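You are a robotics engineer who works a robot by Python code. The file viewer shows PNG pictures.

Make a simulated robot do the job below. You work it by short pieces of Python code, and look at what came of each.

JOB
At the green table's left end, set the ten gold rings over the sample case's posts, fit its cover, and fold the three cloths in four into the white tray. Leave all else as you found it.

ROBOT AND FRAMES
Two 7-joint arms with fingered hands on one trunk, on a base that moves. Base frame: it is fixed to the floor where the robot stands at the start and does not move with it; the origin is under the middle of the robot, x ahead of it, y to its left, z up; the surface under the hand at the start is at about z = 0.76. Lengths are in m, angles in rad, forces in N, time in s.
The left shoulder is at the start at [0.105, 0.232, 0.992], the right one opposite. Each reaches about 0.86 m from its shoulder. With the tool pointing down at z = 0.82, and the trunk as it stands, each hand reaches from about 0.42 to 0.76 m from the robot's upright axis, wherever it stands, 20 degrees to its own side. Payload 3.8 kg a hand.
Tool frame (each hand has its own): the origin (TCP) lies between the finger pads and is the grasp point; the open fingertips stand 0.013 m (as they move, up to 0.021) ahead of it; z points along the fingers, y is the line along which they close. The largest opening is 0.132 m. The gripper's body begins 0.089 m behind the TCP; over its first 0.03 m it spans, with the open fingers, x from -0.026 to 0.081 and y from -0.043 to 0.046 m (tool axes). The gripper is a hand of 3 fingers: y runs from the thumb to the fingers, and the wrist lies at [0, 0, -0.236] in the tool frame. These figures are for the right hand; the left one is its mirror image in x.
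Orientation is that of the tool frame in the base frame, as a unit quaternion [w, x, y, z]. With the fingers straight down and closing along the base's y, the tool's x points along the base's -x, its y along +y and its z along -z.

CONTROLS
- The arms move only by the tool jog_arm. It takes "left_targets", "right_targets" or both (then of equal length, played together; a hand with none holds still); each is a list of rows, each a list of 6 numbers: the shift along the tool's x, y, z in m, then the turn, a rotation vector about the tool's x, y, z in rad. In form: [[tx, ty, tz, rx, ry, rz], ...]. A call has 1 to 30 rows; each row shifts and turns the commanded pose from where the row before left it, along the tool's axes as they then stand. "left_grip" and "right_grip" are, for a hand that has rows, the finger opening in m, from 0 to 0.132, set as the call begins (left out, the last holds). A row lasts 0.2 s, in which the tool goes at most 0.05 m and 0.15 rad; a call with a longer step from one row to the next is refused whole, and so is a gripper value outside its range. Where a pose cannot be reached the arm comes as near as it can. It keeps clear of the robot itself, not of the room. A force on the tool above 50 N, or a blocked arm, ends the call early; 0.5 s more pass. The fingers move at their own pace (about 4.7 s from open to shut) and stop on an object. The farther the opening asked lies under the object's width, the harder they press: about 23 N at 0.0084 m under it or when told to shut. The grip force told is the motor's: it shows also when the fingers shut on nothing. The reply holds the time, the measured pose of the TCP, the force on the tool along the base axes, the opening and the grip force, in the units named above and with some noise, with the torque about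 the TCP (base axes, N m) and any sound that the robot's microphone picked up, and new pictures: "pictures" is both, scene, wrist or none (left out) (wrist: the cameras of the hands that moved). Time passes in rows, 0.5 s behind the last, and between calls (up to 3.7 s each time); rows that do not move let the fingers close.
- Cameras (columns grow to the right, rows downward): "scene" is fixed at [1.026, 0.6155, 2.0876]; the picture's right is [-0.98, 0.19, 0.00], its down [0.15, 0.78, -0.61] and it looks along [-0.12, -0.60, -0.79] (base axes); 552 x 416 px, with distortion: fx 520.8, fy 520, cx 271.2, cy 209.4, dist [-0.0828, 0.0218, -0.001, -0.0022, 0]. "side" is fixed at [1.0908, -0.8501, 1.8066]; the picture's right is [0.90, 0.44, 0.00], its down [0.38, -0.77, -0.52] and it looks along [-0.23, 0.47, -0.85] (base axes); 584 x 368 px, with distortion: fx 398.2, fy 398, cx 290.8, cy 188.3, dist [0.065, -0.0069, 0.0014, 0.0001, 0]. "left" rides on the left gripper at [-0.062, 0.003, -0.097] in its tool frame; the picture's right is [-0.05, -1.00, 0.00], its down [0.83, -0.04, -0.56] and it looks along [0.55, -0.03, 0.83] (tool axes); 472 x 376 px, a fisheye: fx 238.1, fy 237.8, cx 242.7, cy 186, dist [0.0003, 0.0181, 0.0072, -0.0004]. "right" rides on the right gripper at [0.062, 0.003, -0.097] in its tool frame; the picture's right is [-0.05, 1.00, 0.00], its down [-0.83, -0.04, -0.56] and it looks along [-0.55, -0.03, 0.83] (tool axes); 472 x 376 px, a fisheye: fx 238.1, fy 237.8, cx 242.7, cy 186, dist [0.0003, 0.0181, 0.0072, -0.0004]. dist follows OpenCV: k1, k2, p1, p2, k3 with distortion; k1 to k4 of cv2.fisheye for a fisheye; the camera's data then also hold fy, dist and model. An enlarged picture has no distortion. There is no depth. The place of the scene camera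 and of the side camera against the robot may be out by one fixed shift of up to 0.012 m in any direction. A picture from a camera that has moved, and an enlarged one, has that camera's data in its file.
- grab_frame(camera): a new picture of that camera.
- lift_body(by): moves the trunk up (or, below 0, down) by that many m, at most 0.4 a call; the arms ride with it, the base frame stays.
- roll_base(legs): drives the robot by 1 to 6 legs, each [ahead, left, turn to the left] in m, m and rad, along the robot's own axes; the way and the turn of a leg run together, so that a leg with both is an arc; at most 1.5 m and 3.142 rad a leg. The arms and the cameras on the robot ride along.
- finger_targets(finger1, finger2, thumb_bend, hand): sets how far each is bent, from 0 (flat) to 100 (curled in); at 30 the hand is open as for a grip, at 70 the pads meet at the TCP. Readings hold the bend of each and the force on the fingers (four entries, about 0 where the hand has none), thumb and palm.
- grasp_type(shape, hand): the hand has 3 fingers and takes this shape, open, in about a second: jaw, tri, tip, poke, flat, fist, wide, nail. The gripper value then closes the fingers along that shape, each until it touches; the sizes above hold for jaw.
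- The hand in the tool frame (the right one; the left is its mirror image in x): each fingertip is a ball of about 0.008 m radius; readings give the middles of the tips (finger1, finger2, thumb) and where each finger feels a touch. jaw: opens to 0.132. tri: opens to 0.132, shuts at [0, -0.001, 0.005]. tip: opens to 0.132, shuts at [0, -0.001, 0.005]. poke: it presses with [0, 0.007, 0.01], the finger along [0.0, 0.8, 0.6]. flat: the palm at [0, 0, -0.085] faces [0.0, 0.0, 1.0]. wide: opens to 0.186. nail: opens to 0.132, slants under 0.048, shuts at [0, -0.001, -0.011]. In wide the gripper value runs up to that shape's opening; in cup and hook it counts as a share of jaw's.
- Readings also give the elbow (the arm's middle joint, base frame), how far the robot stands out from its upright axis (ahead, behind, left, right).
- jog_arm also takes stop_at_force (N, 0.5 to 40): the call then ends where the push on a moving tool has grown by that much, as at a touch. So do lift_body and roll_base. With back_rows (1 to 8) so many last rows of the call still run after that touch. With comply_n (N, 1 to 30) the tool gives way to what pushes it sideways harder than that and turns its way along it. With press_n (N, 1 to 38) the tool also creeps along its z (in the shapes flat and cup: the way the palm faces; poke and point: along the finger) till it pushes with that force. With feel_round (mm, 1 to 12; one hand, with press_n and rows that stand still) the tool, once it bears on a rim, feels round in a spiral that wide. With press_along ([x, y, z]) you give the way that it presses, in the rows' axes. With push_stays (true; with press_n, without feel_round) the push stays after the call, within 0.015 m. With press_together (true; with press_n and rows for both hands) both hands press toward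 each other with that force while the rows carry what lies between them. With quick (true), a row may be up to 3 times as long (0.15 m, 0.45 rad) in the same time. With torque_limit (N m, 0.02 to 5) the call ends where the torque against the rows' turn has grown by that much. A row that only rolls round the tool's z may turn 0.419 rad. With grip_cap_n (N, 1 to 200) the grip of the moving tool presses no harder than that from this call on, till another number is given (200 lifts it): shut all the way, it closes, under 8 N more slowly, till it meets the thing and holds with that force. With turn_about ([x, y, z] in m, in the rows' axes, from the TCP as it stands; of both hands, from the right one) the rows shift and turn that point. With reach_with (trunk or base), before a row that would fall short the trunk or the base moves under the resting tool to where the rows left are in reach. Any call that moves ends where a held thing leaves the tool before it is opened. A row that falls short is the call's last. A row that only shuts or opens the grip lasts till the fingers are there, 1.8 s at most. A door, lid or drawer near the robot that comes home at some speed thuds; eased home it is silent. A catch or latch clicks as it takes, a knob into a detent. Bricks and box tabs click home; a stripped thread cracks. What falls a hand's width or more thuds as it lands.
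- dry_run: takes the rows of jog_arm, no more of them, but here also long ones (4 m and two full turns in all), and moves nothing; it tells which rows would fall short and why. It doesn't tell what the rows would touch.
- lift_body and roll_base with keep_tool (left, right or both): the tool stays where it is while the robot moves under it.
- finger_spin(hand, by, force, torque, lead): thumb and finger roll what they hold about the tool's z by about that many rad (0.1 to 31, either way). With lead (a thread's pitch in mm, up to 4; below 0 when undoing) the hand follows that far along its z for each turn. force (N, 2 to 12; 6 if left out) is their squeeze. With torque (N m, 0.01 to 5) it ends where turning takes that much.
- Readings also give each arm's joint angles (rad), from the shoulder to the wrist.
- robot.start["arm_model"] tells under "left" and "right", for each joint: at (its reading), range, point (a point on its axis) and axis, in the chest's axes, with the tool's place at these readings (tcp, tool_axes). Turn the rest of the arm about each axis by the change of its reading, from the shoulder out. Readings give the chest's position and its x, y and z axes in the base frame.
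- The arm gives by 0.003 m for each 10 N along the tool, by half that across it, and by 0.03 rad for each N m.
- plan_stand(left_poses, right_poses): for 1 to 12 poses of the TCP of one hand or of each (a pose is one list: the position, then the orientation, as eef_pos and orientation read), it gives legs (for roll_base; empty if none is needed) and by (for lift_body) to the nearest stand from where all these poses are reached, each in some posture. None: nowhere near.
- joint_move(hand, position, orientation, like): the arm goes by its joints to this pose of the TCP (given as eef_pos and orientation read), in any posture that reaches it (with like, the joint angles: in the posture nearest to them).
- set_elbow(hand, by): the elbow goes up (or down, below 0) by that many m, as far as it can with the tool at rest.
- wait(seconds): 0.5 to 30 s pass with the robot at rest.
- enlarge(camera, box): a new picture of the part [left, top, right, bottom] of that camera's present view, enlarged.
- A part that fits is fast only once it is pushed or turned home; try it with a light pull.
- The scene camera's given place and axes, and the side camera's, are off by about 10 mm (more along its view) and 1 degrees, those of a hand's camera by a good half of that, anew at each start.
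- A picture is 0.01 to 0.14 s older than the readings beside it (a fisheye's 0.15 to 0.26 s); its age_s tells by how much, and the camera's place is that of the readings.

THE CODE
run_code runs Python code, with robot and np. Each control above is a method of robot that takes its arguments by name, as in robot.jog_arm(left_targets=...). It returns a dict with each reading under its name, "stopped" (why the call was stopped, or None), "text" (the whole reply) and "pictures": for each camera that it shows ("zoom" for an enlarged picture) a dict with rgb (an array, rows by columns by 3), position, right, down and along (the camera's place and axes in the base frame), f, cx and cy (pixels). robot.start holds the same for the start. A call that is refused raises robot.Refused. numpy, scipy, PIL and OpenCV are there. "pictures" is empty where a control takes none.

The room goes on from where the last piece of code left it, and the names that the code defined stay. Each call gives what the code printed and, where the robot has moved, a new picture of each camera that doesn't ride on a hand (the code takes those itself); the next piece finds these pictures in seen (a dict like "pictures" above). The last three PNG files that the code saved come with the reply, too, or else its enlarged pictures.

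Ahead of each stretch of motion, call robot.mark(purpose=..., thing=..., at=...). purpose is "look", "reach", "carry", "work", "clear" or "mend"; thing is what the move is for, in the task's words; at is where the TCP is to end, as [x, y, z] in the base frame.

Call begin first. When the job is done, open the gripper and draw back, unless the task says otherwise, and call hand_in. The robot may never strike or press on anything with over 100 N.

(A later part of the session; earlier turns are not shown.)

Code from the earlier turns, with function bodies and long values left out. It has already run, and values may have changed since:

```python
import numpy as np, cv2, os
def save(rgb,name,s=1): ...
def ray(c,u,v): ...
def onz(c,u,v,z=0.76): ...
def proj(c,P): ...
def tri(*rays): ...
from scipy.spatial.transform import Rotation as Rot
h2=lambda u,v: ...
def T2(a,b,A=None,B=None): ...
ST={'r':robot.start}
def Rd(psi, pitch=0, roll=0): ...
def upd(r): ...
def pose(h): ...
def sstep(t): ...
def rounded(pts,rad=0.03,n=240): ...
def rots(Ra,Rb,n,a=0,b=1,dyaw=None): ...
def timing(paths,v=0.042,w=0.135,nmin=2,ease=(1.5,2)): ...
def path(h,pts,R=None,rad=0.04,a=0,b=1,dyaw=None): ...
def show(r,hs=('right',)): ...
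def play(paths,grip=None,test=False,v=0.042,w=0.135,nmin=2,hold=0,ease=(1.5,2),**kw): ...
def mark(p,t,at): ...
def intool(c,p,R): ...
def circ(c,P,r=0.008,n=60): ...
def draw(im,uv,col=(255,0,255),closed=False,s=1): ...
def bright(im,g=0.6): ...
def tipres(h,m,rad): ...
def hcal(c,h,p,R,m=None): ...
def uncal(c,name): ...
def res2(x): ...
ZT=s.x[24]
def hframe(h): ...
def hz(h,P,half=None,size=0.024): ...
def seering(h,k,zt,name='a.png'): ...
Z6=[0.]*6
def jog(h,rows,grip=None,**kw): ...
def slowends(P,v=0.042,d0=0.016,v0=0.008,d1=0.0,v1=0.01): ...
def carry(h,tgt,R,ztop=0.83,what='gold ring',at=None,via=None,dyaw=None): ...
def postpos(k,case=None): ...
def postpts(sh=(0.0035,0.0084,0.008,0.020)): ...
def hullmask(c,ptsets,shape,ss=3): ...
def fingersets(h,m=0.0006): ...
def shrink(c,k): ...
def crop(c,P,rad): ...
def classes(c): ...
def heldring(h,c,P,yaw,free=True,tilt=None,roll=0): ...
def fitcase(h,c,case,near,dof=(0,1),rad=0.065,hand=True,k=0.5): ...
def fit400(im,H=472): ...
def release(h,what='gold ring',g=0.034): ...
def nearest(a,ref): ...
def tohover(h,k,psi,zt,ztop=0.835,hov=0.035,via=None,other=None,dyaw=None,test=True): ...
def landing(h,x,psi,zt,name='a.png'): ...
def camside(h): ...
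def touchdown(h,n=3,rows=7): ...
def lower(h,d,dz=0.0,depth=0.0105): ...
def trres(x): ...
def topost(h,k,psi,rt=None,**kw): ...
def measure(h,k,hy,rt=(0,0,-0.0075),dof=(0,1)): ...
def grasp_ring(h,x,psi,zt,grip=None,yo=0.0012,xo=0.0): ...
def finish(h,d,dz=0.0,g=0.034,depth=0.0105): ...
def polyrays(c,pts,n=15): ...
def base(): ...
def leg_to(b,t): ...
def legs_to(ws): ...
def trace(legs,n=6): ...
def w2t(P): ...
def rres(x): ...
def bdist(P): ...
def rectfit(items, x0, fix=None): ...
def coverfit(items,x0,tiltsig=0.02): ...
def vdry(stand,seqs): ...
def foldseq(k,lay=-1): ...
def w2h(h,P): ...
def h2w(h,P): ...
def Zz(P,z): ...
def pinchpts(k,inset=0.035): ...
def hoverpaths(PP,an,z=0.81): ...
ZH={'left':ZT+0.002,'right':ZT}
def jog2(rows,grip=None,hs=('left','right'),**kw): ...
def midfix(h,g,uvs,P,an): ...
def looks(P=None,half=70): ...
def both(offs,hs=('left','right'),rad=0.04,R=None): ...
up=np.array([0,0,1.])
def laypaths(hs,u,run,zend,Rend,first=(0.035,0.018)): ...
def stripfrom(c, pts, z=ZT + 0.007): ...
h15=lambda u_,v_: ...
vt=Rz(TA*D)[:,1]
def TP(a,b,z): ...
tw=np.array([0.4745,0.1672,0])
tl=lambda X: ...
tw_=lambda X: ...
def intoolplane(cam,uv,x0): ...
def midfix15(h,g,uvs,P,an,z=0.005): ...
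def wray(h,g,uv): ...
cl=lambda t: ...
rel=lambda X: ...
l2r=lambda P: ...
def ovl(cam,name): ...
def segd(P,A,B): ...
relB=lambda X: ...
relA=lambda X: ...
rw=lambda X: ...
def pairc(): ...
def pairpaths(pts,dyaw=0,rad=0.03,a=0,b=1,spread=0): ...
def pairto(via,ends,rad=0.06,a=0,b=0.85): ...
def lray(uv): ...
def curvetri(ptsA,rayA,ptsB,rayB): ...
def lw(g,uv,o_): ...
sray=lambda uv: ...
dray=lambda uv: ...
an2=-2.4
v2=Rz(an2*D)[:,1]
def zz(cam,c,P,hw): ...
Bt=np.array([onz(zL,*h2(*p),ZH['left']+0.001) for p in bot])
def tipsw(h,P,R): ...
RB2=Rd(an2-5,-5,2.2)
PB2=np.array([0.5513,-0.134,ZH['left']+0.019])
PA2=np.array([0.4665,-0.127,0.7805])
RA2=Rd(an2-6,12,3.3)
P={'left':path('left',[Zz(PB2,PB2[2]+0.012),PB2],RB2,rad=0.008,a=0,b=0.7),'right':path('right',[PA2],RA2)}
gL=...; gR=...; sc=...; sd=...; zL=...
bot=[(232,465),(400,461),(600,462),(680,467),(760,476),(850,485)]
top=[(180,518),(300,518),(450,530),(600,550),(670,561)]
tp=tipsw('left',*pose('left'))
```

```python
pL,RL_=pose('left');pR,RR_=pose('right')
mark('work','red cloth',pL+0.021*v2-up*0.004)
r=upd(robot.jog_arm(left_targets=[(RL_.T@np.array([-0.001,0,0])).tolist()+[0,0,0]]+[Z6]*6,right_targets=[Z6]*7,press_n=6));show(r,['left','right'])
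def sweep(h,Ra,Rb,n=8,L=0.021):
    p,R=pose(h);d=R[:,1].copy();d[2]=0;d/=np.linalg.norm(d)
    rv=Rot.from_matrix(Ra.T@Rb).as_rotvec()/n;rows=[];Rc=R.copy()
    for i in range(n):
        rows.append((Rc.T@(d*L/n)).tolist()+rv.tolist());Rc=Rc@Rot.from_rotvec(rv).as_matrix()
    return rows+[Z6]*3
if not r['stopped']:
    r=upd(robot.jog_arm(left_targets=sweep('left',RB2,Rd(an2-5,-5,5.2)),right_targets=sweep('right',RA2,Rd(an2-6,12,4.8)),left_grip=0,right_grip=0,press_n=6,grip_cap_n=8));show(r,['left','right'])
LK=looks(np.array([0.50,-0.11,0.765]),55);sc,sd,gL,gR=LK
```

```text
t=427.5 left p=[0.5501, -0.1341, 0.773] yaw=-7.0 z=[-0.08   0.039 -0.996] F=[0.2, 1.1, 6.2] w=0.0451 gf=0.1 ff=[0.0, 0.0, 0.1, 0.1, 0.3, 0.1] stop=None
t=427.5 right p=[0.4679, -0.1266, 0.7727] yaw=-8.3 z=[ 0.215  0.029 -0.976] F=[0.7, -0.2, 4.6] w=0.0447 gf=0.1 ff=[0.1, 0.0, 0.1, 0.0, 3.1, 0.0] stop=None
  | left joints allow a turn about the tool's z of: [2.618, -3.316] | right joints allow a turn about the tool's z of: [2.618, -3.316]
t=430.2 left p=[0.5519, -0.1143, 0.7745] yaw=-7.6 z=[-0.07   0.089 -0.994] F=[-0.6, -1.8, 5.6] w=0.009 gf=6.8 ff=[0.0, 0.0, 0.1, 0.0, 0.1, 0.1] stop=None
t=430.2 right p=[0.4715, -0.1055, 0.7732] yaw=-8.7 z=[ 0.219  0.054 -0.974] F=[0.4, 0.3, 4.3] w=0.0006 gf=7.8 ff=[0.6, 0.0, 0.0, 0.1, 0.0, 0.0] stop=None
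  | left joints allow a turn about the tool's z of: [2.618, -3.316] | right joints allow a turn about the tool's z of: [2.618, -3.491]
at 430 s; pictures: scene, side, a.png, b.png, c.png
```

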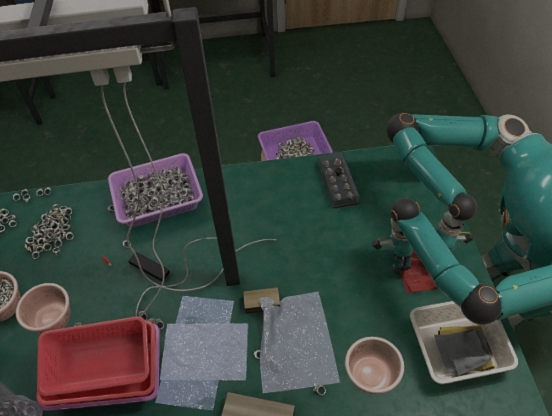

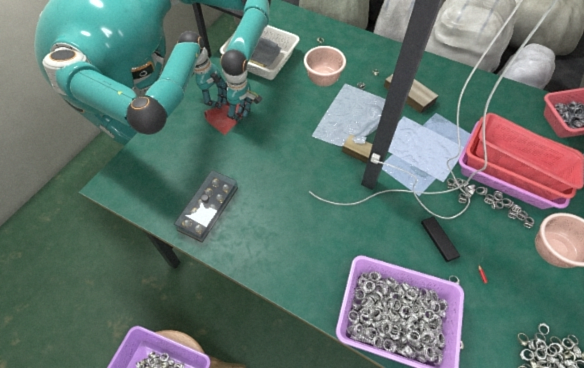

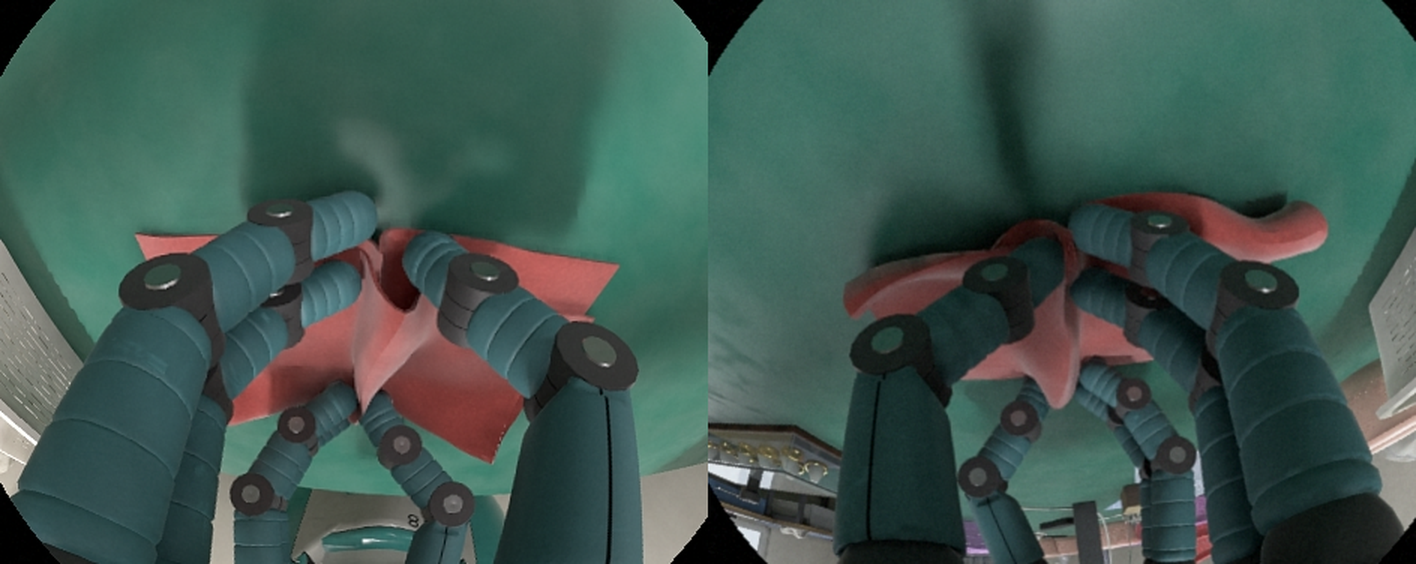

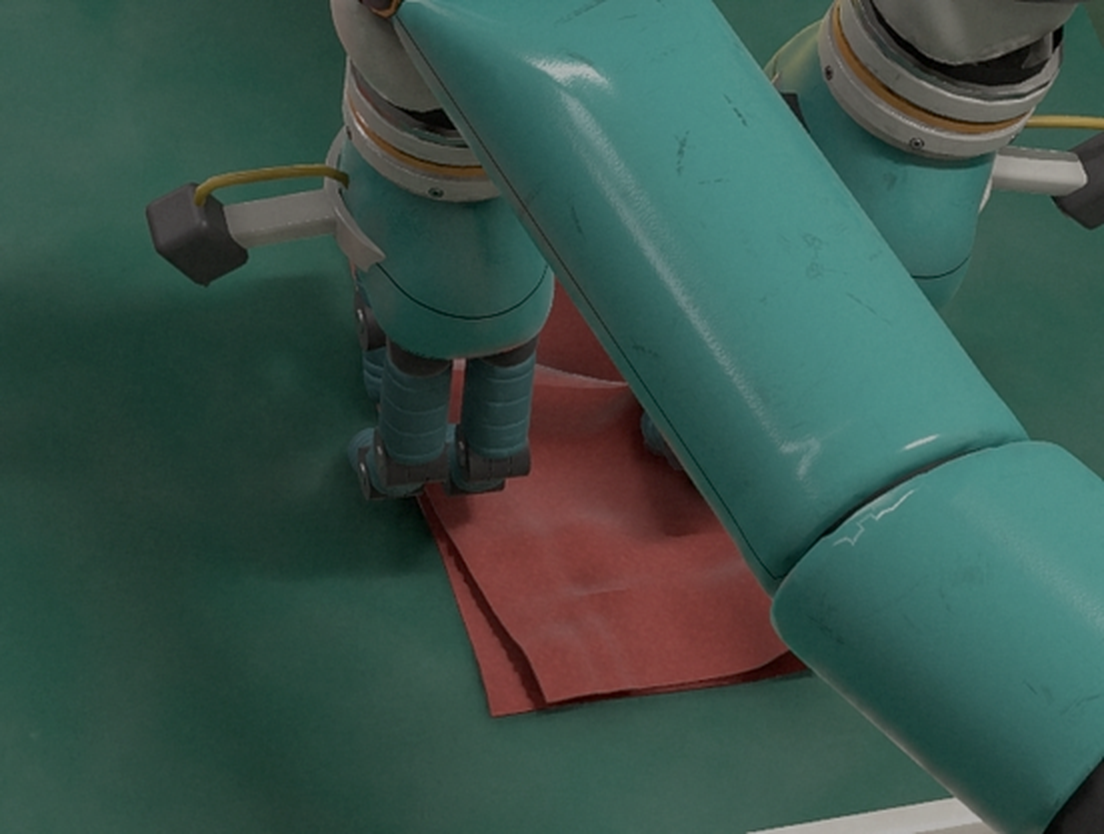

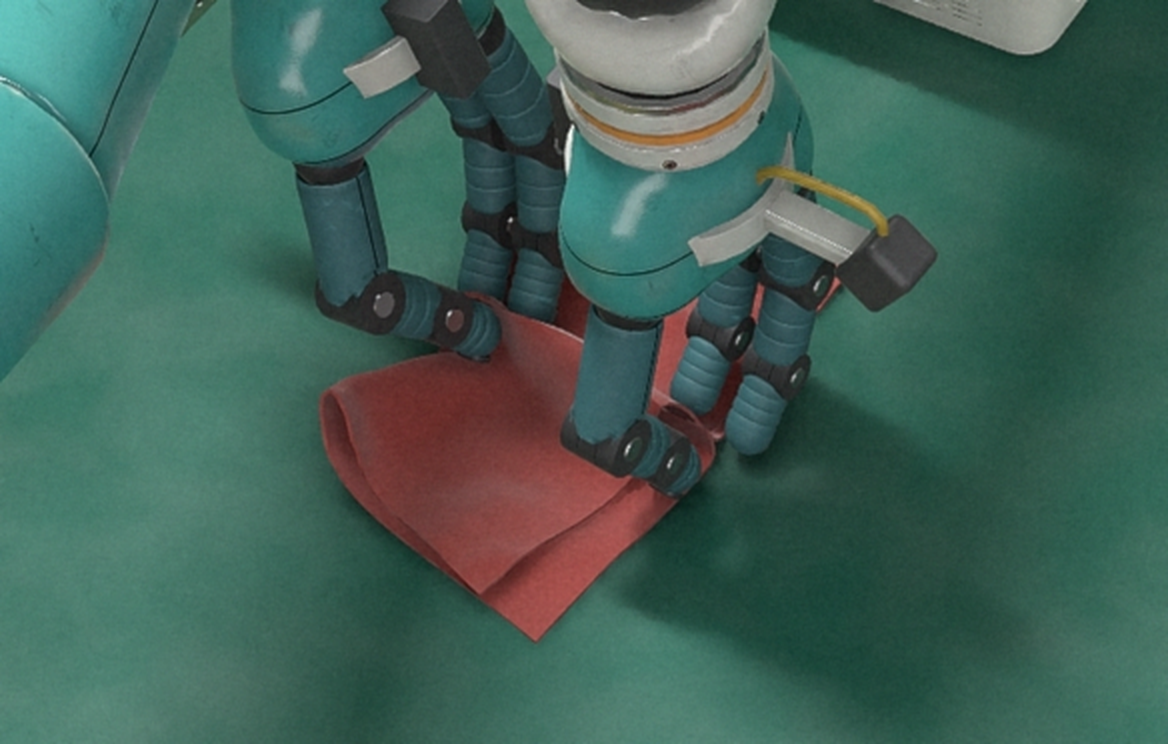

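```python
pL,RL_=pose('left');pR,RR_=pose('right')
zL=hz('left',pL-up*0.006,half=55);zR=hz('right',pR-up*0.006,half=55)
save(np.hstack([bright(zL['rgb'],0.8),bright(zR['rgb'],0.8)]),'a.png',1.6)
print(ST['r']['left_fingertips'],ST['r']['right_fingertips'])
print(ST['r']['text'][:1500])
```

```text
[[-0.0122, -0.0003, 0.0058], [0.0119, 0.0016, 0.0048], [0.0002, -0.0246, 0.0038]] [[0.0118, 0.0047, 0.0045], [-0.0117, 0.0028, 0.0055], [-0.0002, -0.0127, 0.0045]]
t: 430.2
left_eef_pos: [0.5519, -0.1143, 0.7745]
left_orientation: [-0.038, 0.068, 0.996, 0.042]
left_ft_force: [-0.6, -1.8, 5.6]
left_mean force: [-0.77, -1.72, 6.16]
left_ft_torque: [-0.21, 0.0, 0.0]
left_grip_width: 0.009
left_grip_force: 6.8
left_shape: jaw
left_bend: [73.0, 72.0, 60.0]
left_finger forces: [0.0, 0.0, 0.1, 0.0, 0.1, 0.1]
left_fingertips: [[-0.0122, -0.0003, 0.0058], [0.0119, 0.0016, 0.0048], [0.0002, -0.0246, 0.0038]]
left_joint angles: [2.147, 0.693, -1.323, 1.613, -1.452, 1.672, -0.288]
left_elbow: [0.494, 0.1541, 1.006]
right_eef_pos: [0.4715, -0.1055, 0.7732]
right_orientation: [0.108, 0.071, 0.991, 0.035]
right_ft_force: [0.4, 0.3, 4.3]
right_mean force: [0.16, -0.24, 5.26]
right_ft_torque: [0.06, 0.07, 0.02]
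right_grip_width: 0.0006
right_grip_force: 7.8
right_shape: jaw
right_bend: [71.0, 72.0, 67.0]
right_finger forces: [0.6, 0.0, 0.0, 0.1, 0.0, 0.0]
right_fingertips: [[0.0118, 0.0047, 0.0045], [-0.0117, 0.0028, 0.0055], [-0.0002, -0.0127, 0.0045]]
right_touch: [[0.016, 0.0029, 0.0136], -, -]
right_joint angles: [2.192, 0.756, -1.368, 2.159, 1.435, -1.504, 0.45]
right_elbow: [0.477, -0.411, 1.0242]
left joints allow a turn about the tool's z of: [2.618, -3.316]
right joints allow a turn about the tool's z of: [2.618, -3.491]
trunk travel left (down, up): [-0.278, 0.203]
robot x, y, heading: [0.0613, -0.1091, -0.023]
stands out: [0.59, 0.29, 0.33, 0.35]
chest position: [0.1191, -0.1123, 0.9818]
chest axes: [[0.8314, -0.0182, -0.5554], [0.0219, 0.999
at 430 s; pictures: a.png
```

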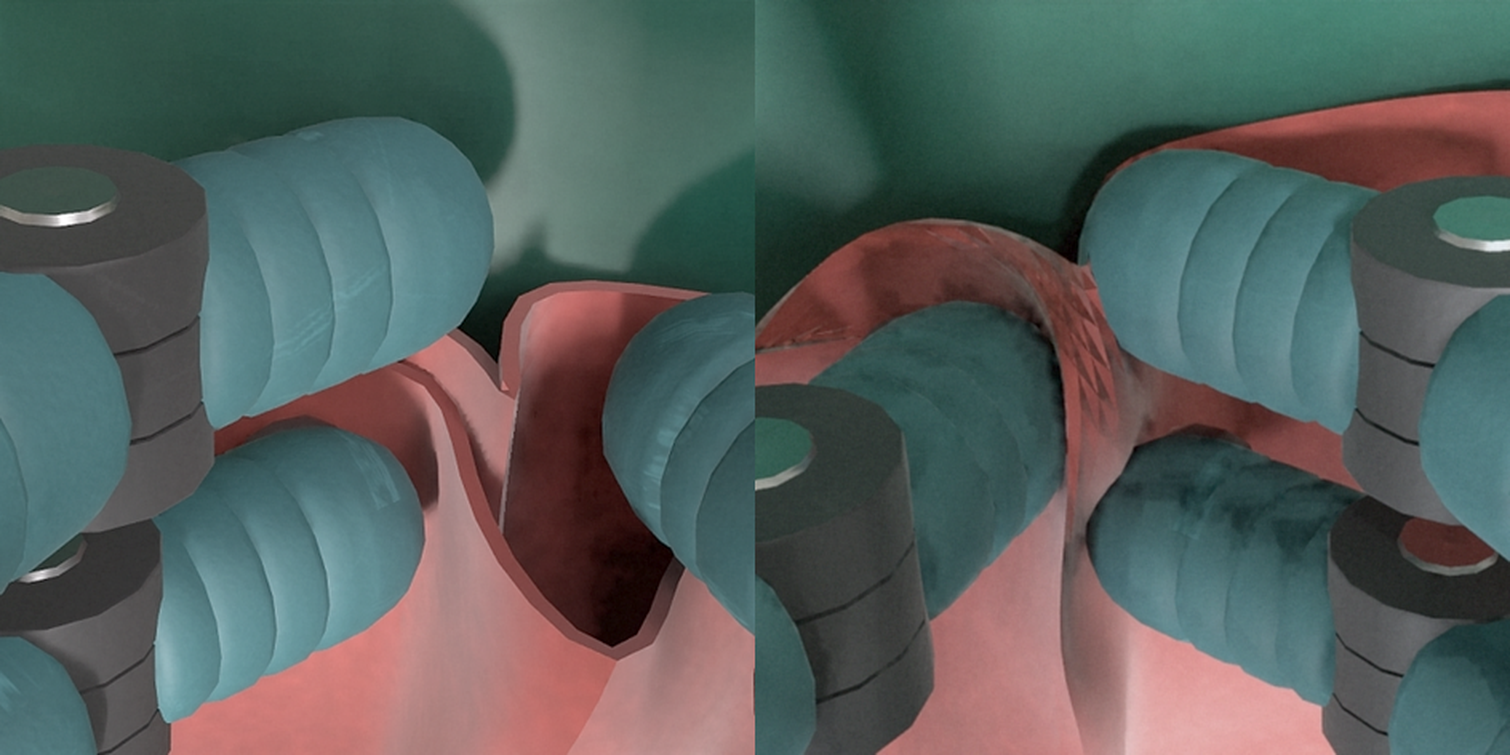

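```python
r=upd(robot.jog_arm(left_targets=[Z6]*5,left_grip=0,press_n=2.5,grip_cap_n=9));show(r,['left','right'])
pL,RL_=pose('left');pR,RR_=pose('right')
zL=hz('left',pL-up*0.006,half=55);zR=hz('right',pR-up*0.006,half=55)
save(np.hstack([bright(zL['rgb'],0.8),bright(zR['rgb'],0.8)]),'a.png',1.6)
print(ST['r']['left_fingertips'],ST['r']['left_bend'])
```

```text
t=431.4 left p=[0.5526, -0.1127, 0.7726] yaw=-7.6 z=[-0.067  0.097 -0.993] F=[-0.2, 0.6, 2.5] w=0.0034 gf=9.4 ff=[0.0, 0.0, 0.1, 0.0, 0.0, 0.0] stop=None
t=431.4 right p=[0.4716, -0.1055, 0.7732] yaw=-8.7 z=[ 0.219  0.054 -0.974] F=[0.3, 0.3, 4.5] w=0.0006 gf=7.8 ff=[0.5, 0.1, 0.0, 0.1, 0.0, 0.0] stop=None
  | left joints allow a turn about the tool's z of: [2.618, -3.316]
[[-0.012, -0.0063, 0.0024], [0.0118, -0.0018, 0.0041], [0.0005, -0.0155, 0.0023]] [76.0, 74.0, 64.0]
at 431 s; pictures: scene, side, a.png
```

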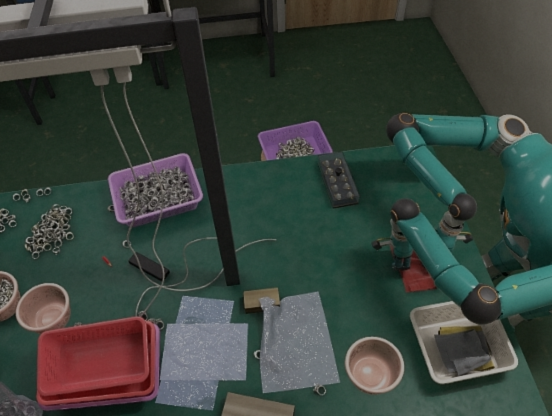

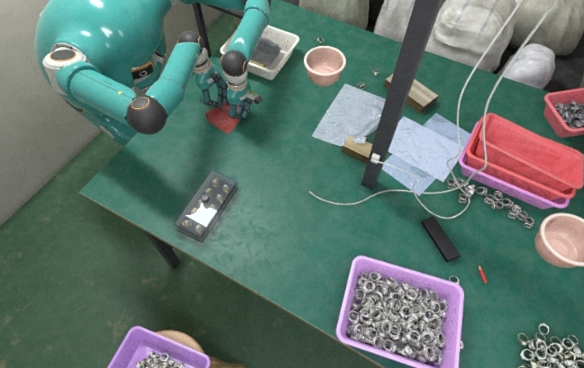

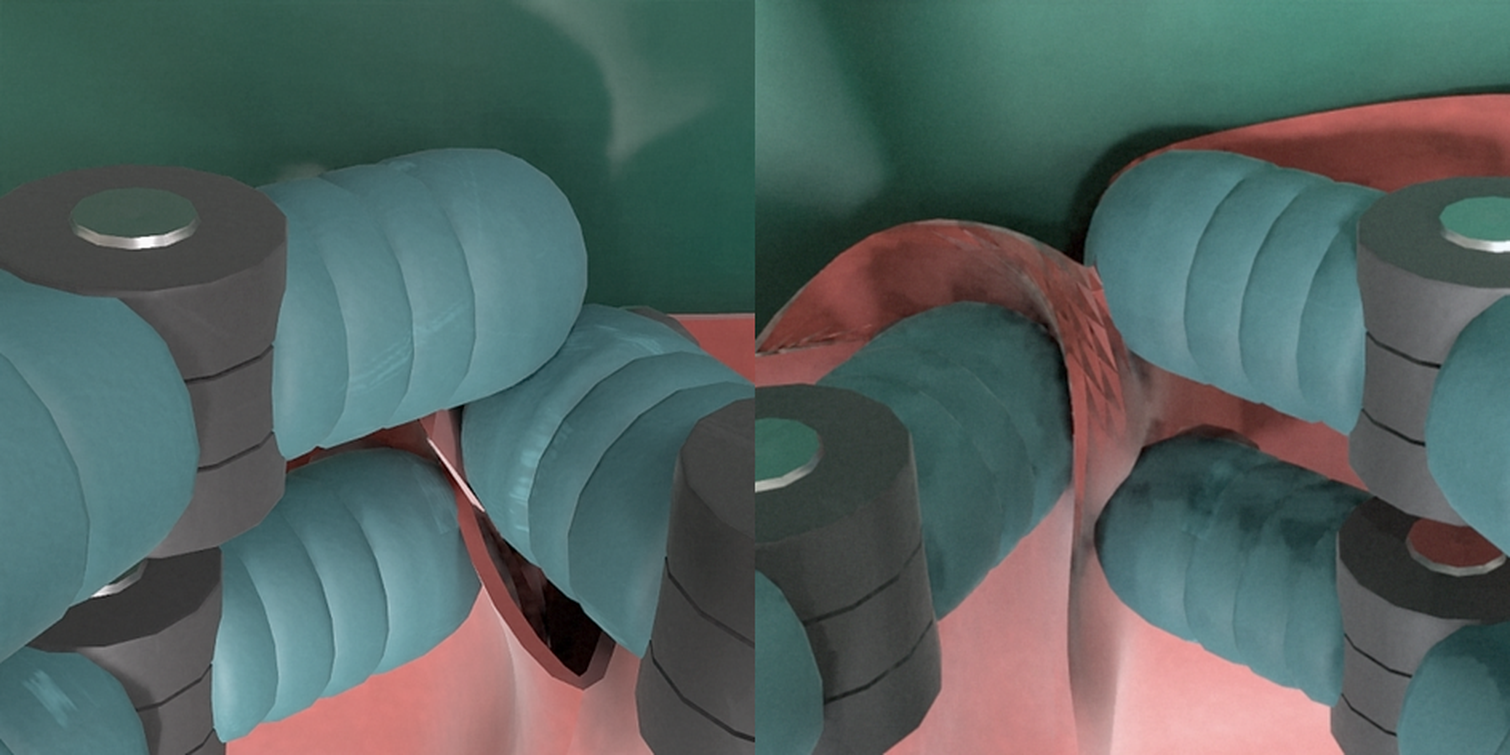

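```python
C=pairc()
mark('work','red cloth',pose('left')[0]+up*0.125)
r=play(pairpaths([C+up*0.045]),v=0.010,ease=(2,1))
LK=looks(np.array([0.50,-0.11,0.785]),55);sc,sd,gL,gR=LK
```

```text
t=433.3 left p=[0.5528, -0.1127, 0.8164] yaw=-7.5 z=[-0.067  0.099 -0.993] F=[-0.8, 0.5, -0.1] w=0.0029 gf=9.2 ff=[0.0, 0.0, 0.0, 0.1, 0.1, 0.1] stop=None
t=433.3 right p=[0.4715, -0.1062, 0.8164] yaw=-8.7 z=[ 0.215  0.052 -0.975] F=[0.5, -0.2, -0.3] w=0.0 gf=3.2 ff=[0.1, 0.0, 0.0, 0.0, 0.0, 0.1] stop=None
  | left joints allow a turn about the tool's z of: [2.618, -3.316] | right joints allow a turn about the tool's z of: [2.618, -3.316]
at 433 s; pictures: scene, side, a.png, b.png, c.png
```

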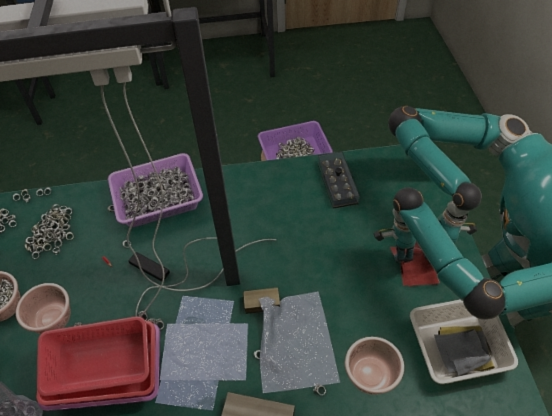

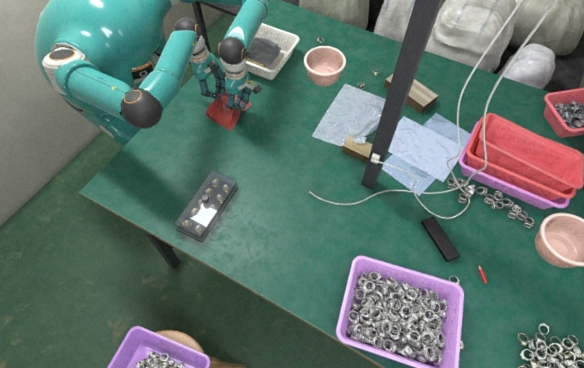

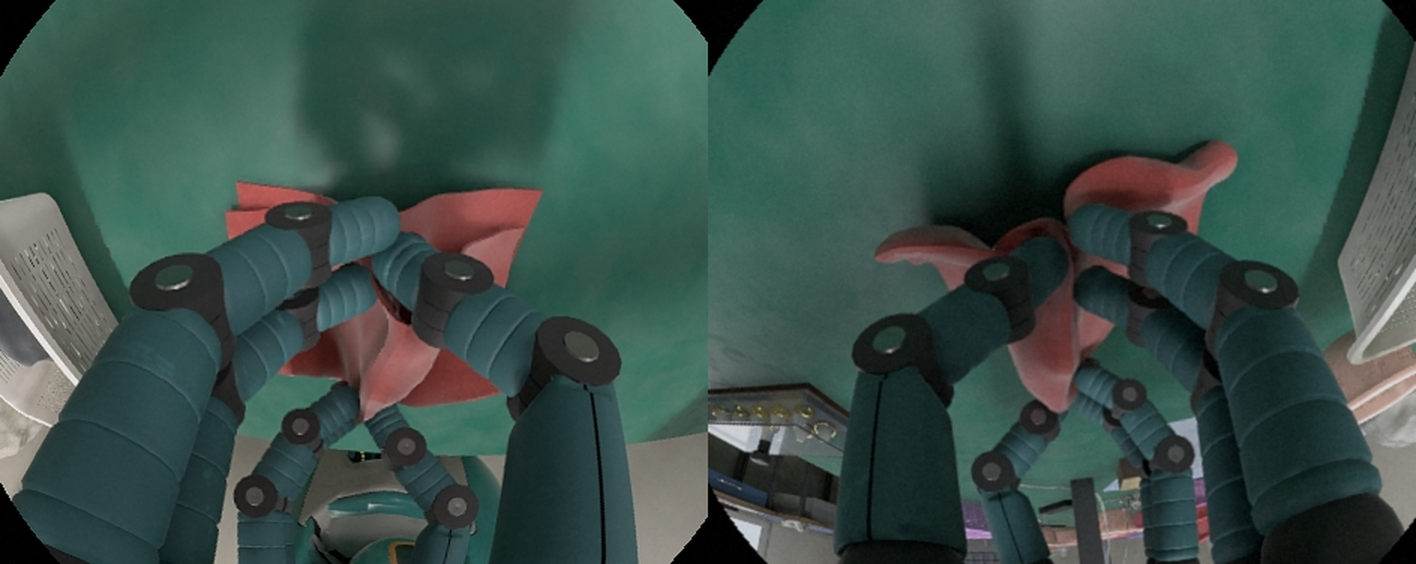

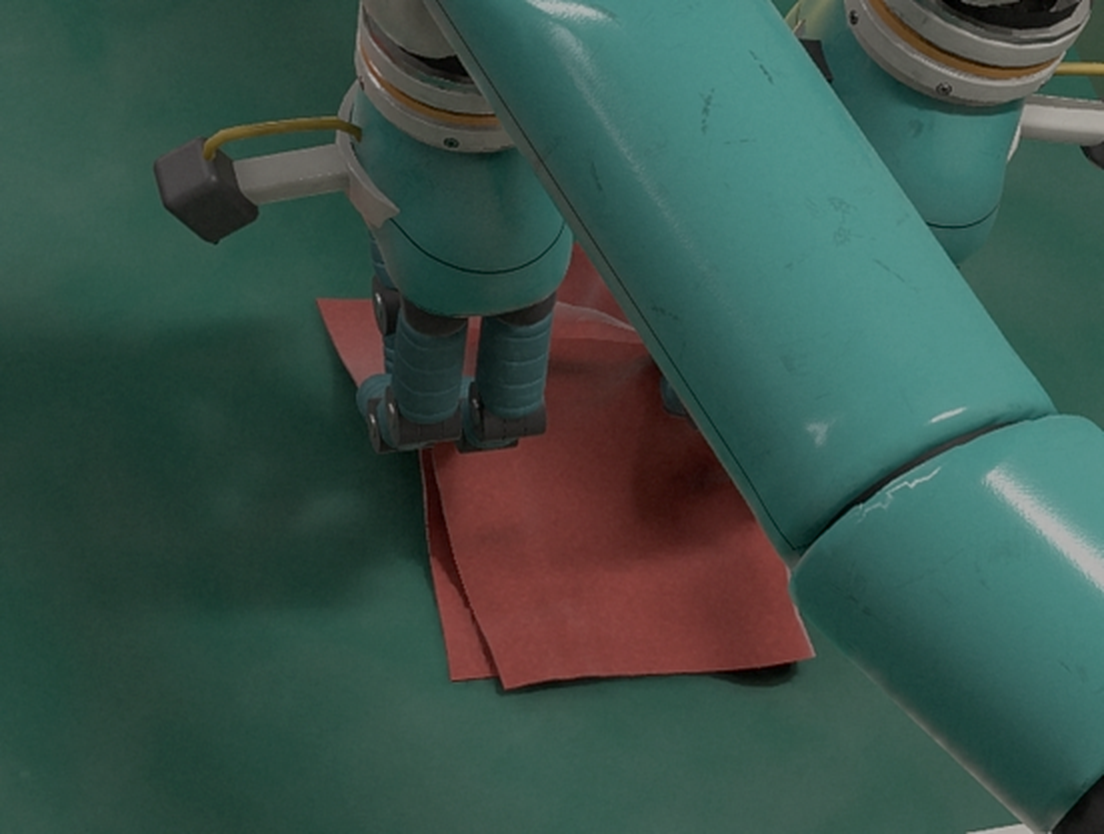

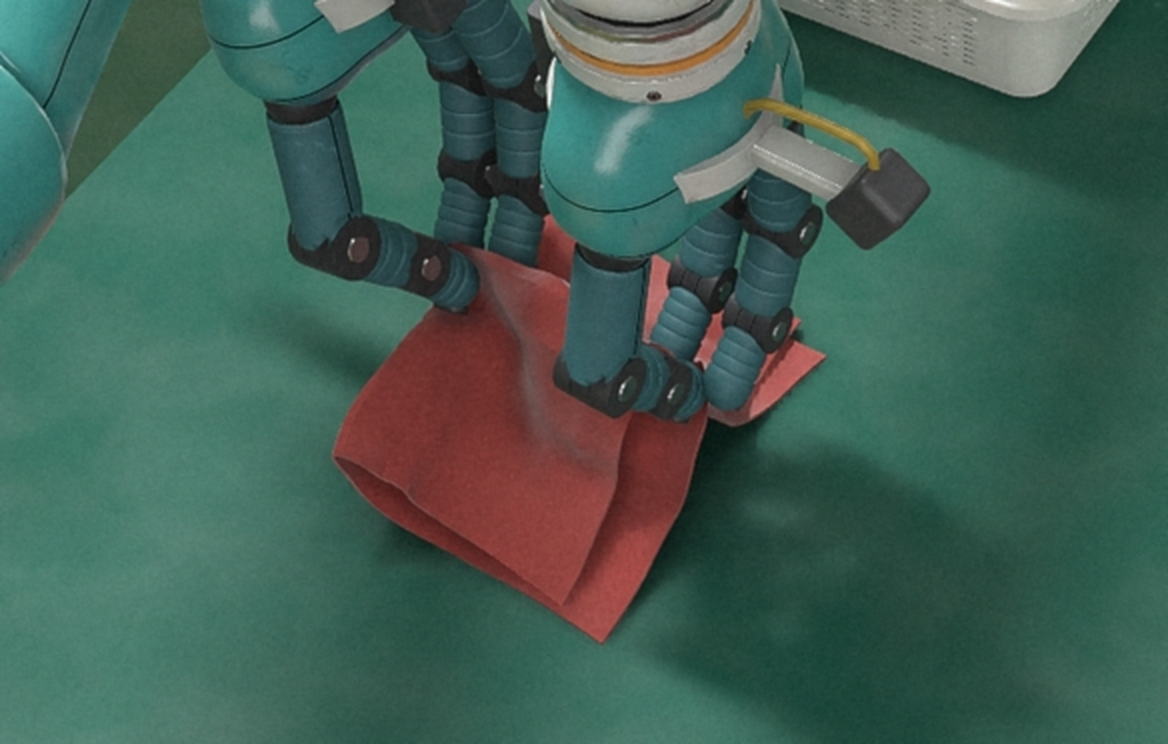

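```python
C=pairc();xc=0.008
E=TP(xc,-0.058,0.952)
pts=[Zz(C,0.895),Zz(C+0.06*vt,0.952),E]
P=pairpaths(pts,dyaw=5,rad=0.05,a=0.35,b=0.95)
mark('carry','red cloth',P['left'][0][-1])
if play(P,test=True,v=0.02):
    r=play(P,v=0.02,ease=(1.5,3))
    LK=looks(E-up*0.06,62);sc,sd,gL,gR=LK
    print(tl(pose('left')[0]),tl(pose('right')[0]))
```

```text
17 rows: every row is in reach
t=437.2 left p=[0.5357, 0.0997, 0.952] yaw=-2.7 z=[-0.077  0.096 -0.992] F=[-1.8, 0.5, 0.2] w=0.0029 gf=9.9 ff=[0.0, 0.1, 0.0, 0.0, 0.1, 0.0] stop=None
t=437.2 right p=[0.4532, 0.099, 0.9523] yaw=-3.8 z=[ 0.209  0.078 -0.975] F=[1.8, -0.7, -0.1] w=0.0 gf=3.4 ff=[0.1, 0.0, 0.0, 0.0, 0.1, 0.0] stop=None
  | left joints allow a turn about the tool's z of: [2.443, -3.665] | right joints allow a turn about the tool's z of: [2.967, -3.142]
[ 0.0489 -0.056   0.952 ] [-0.0335 -0.0604  0.9523]
at 438 s; pictures: scene, side, a.png, b.png, c.png
```

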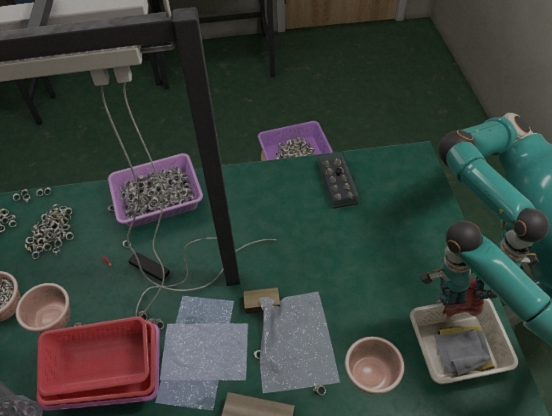

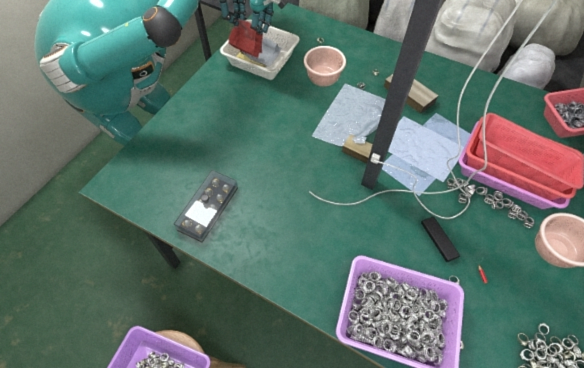

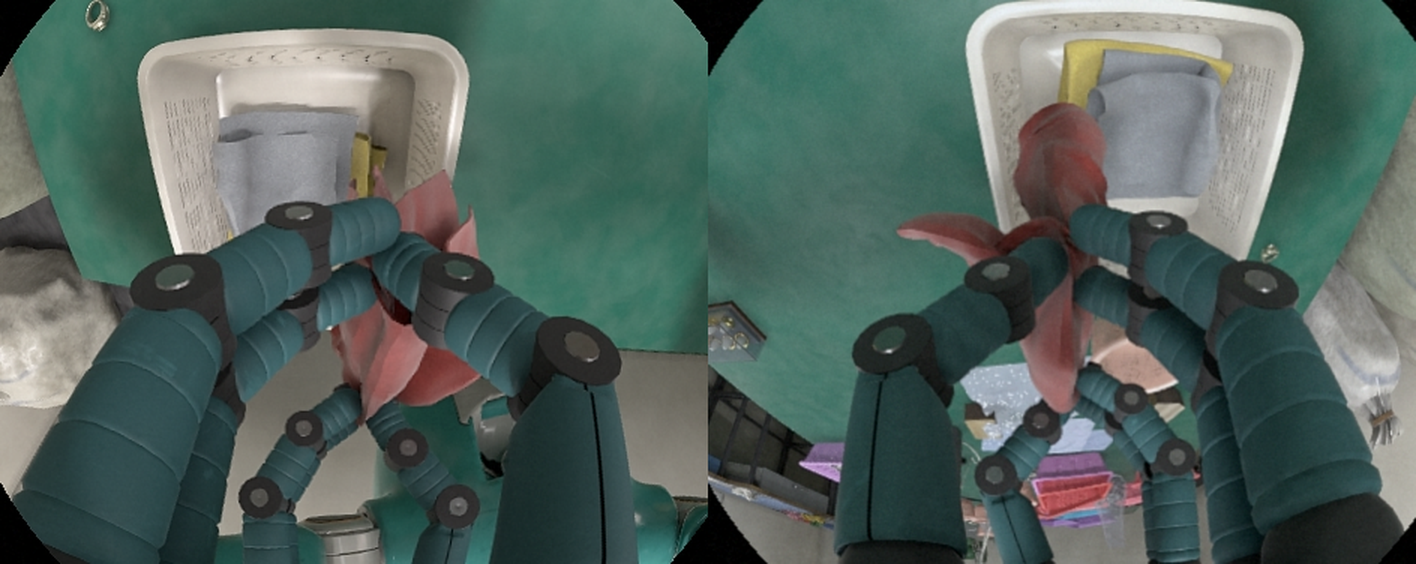

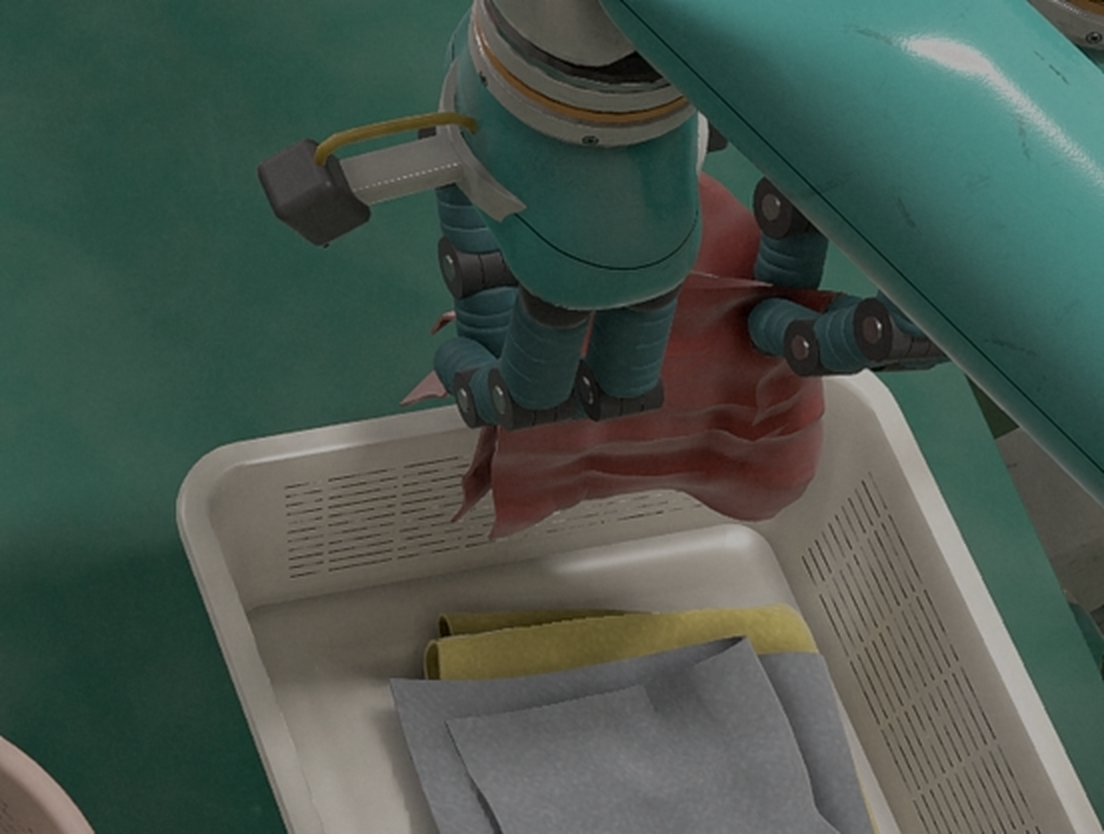

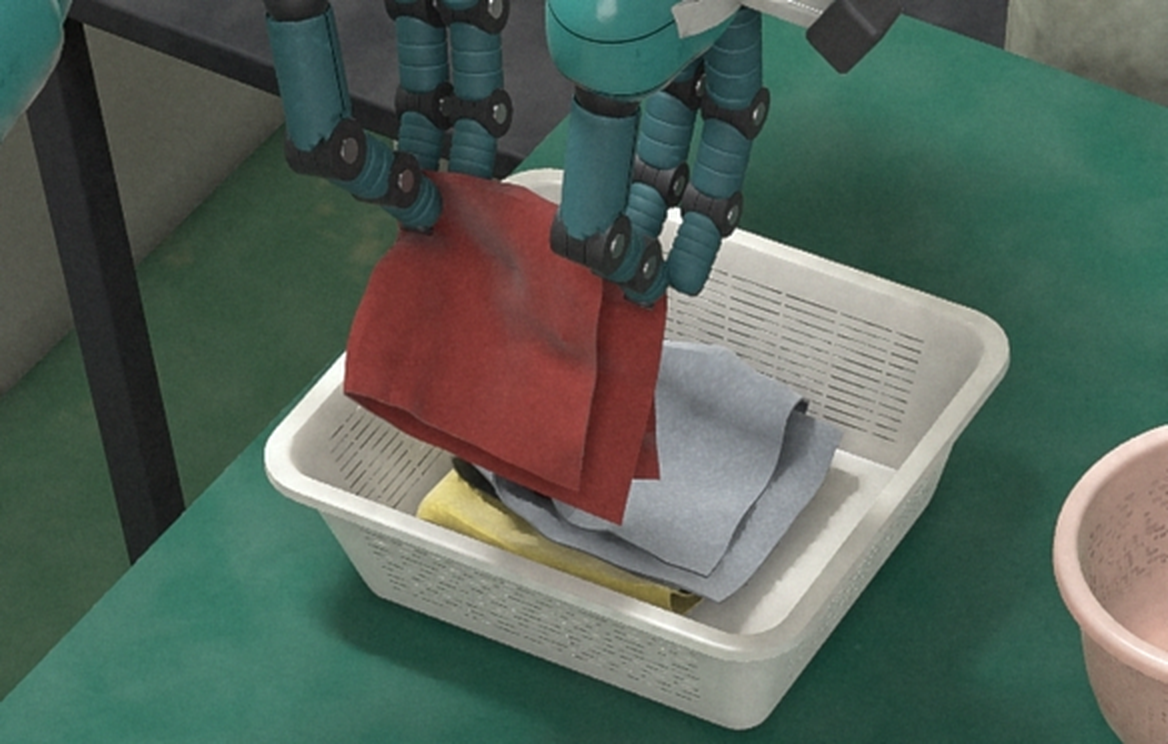

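```python
LK=looks(E-up*0.06,62);sc,sd,gL,gR=LK
```

```text
at 438 s; pictures: a.png, b.png, c.png
```

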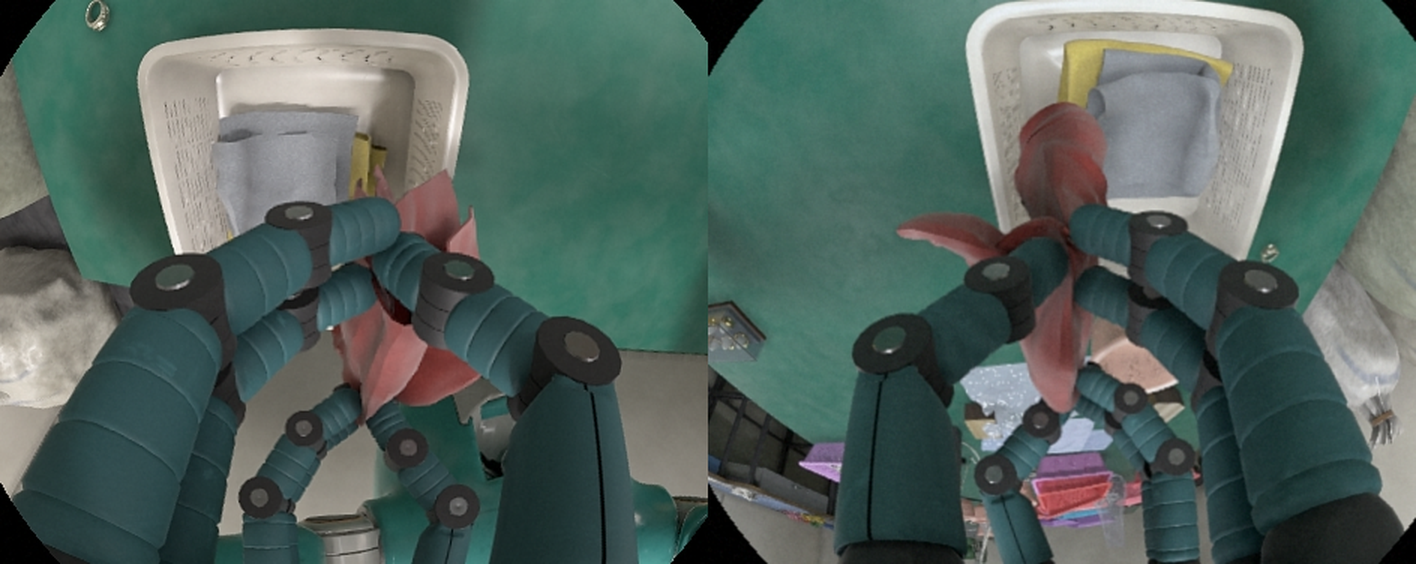

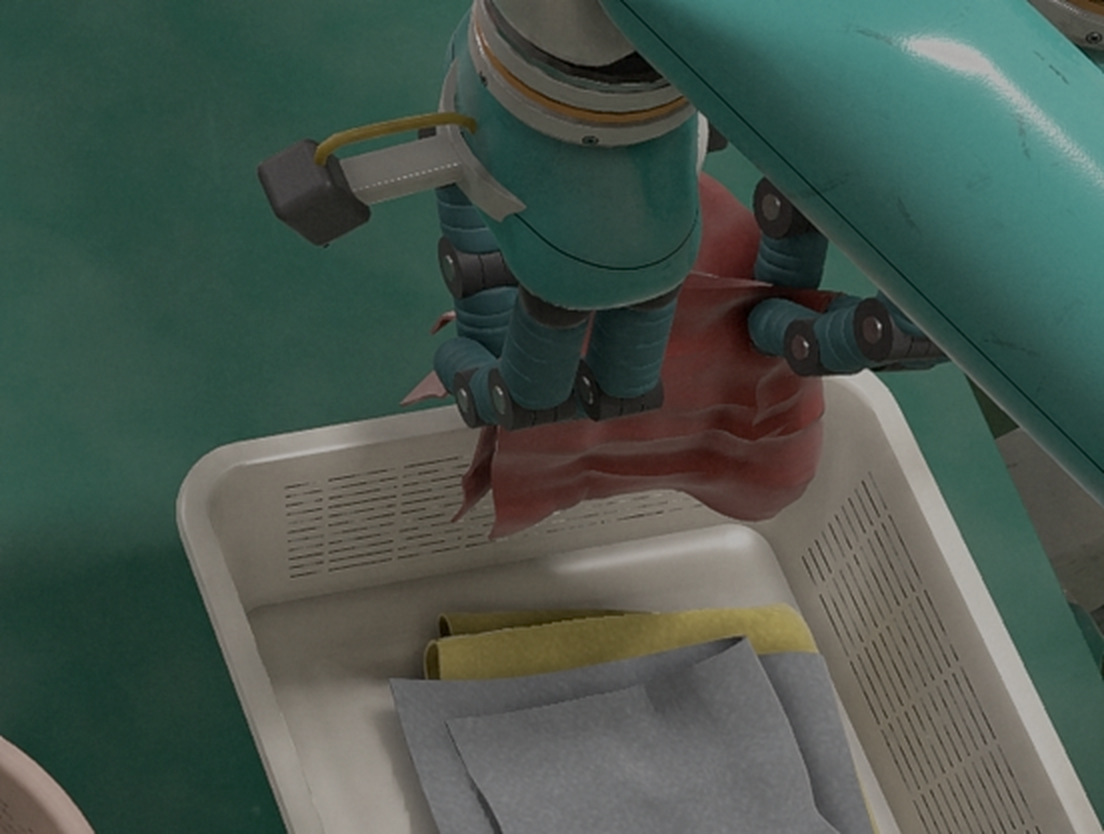

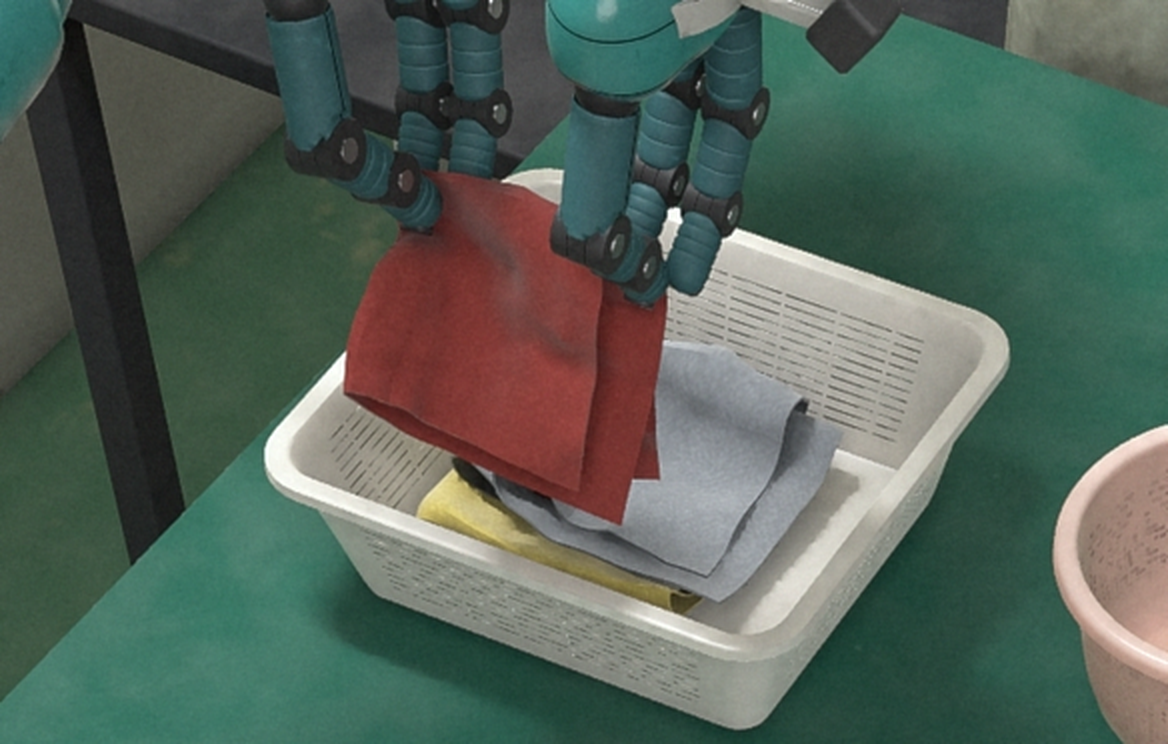

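```python
offL=np.array([0.0075,-0.006,0.002]);
def sd_(n,a,b):
    x,e=T2(a,b,sc,sd);print(n,tw_(x)[:2],round(x[2],4),np.round(e,4));return x
a1=sd_('-y inner corner',(401,404),(622,524));a2=sd_('-y outer corner',(432,333),(581,491));a3=sd_('+y inner corner',(452,521),(660,479))
def hs_(n,g,pg,c,pc,off):
    o,d=ray(g,*h15(*pg));x,e=tri((o-off,d),ray(c,*h2(*pc)));print(n,tw_(x)[:2],round(x[2],4),np.round(e,4));return x
# offset of the left camera from known point
o,d=ray(gL,*h15(446,169));t=(a1-o)@d/(d@d);offL=o+t*d-a1;print('offL',np.round(offL,4))
hs_('+y inner (L,scene)',gL,(379,166),sc,(452,521),offL);hs_('+y outer (L,scene)',gL,(361,179),sc,(489,539),offL)
offR=offL+np.array([0.0075,-0.003,-0.002])
hs_('-y crease end (R,side)',gR,(897-708,233),sd,(345,393),offR)
hs_('+y crease end (R,scene)',gR,(1062-708,103),sc,(775,517),offR)
hs_('+y crease end b (R,scene)',gR,(1025-708,130),sc,(775,517),offR)
sd_('grey corner',(391,679),(720,600));sd_('grey top corner',(446,719),(706,576));sd_('yellow',(430,642),(690,596))
```

```text
-y inner corner [ 0.0489 -0.0946] 0.8566 [0.0003 0.0003]
-y outer corner [ 0.0398 -0.1062] 0.8771 [0.0007 0.0007]
+y inner corner [ 0.0441 -0.0587] 0.8478 [0. 0.]
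offL [ 0.0096 -0.0092 -0.0021]
+y inner (L,scene) [ 0.0439 -0.0588] 0.8476 [0.0001 0.0001]
+y outer (L,scene) [ 0.037  -0.0494] 0.852 [0. 0.]
-y crease end (R,side) [-0.0328 -0.135 ] 0.9135 [0.002 0.002]
+y crease end (R,scene) [-0.0541 -0.0497] 0.8381 [0.0036 0.0036]
+y crease end b (R,scene) [-0.048  -0.0599] 0.8447 [0.0163 0.0163]
grey corner [ 0.055  -0.0398] 0.7796 [0.0002 0.0002]
grey top corner [ 0.0411 -0.0261] 0.7748 [0. 0.]
yellow [ 0.0433 -0.0468] 0.7841 [0.0029 0.0029]
at 438 s; pictures: none, as the robot has not moved
```

```python
pts=[TP(xc,-0.057,0.905),TP(xc,-0.046,0.885),TP(xc,-0.017,0.868),TP(xc,0.020,0.833),TP(xc,0.034,0.821)]
P=pairpaths(pts,rad=0.02)
mark('carry','red cloth',P['left'][0][-1])
if play(P,test=True,v=0.013):
    r=play(P,v=0.013,ease=(1.5,2.5))
    LK=looks(Zz(tw,0.80),62);sc,sd,gL,gR=LK
    print(tl(pose('left')[0]),tl(pose('right')[0]))
```

```text
15 rows: every row is in reach
t=441.4 left p=[0.5392, 0.1911, 0.8203] yaw=-2.5 z=[-0.08   0.092 -0.993] F=[-1.5, 0.6, 0.1] w=0.0029 gf=8.9 ff=[0.0, 0.0, 0.1, 0.1, 0.0, 0.0] stop=None
t=441.4 right p=[0.4576, 0.1903, 0.8205] yaw=-3.5 z=[ 0.211  0.078 -0.974] F=[1.6, -0.4, 0.0] w=0.0 gf=3.1 ff=[0.0, 0.1, 0.0, 0.1, 0.0, 0.0] stop=None
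  | left joints allow a turn about the tool's z of: [2.269, -3.665] | right joints allow a turn about the tool's z of: [2.793, -2.967]
[0.0483 0.0355 0.8203] [-0.0332  0.031   0.8205]
at 442 s; pictures: scene, side, a.png, b.png, c.png
```

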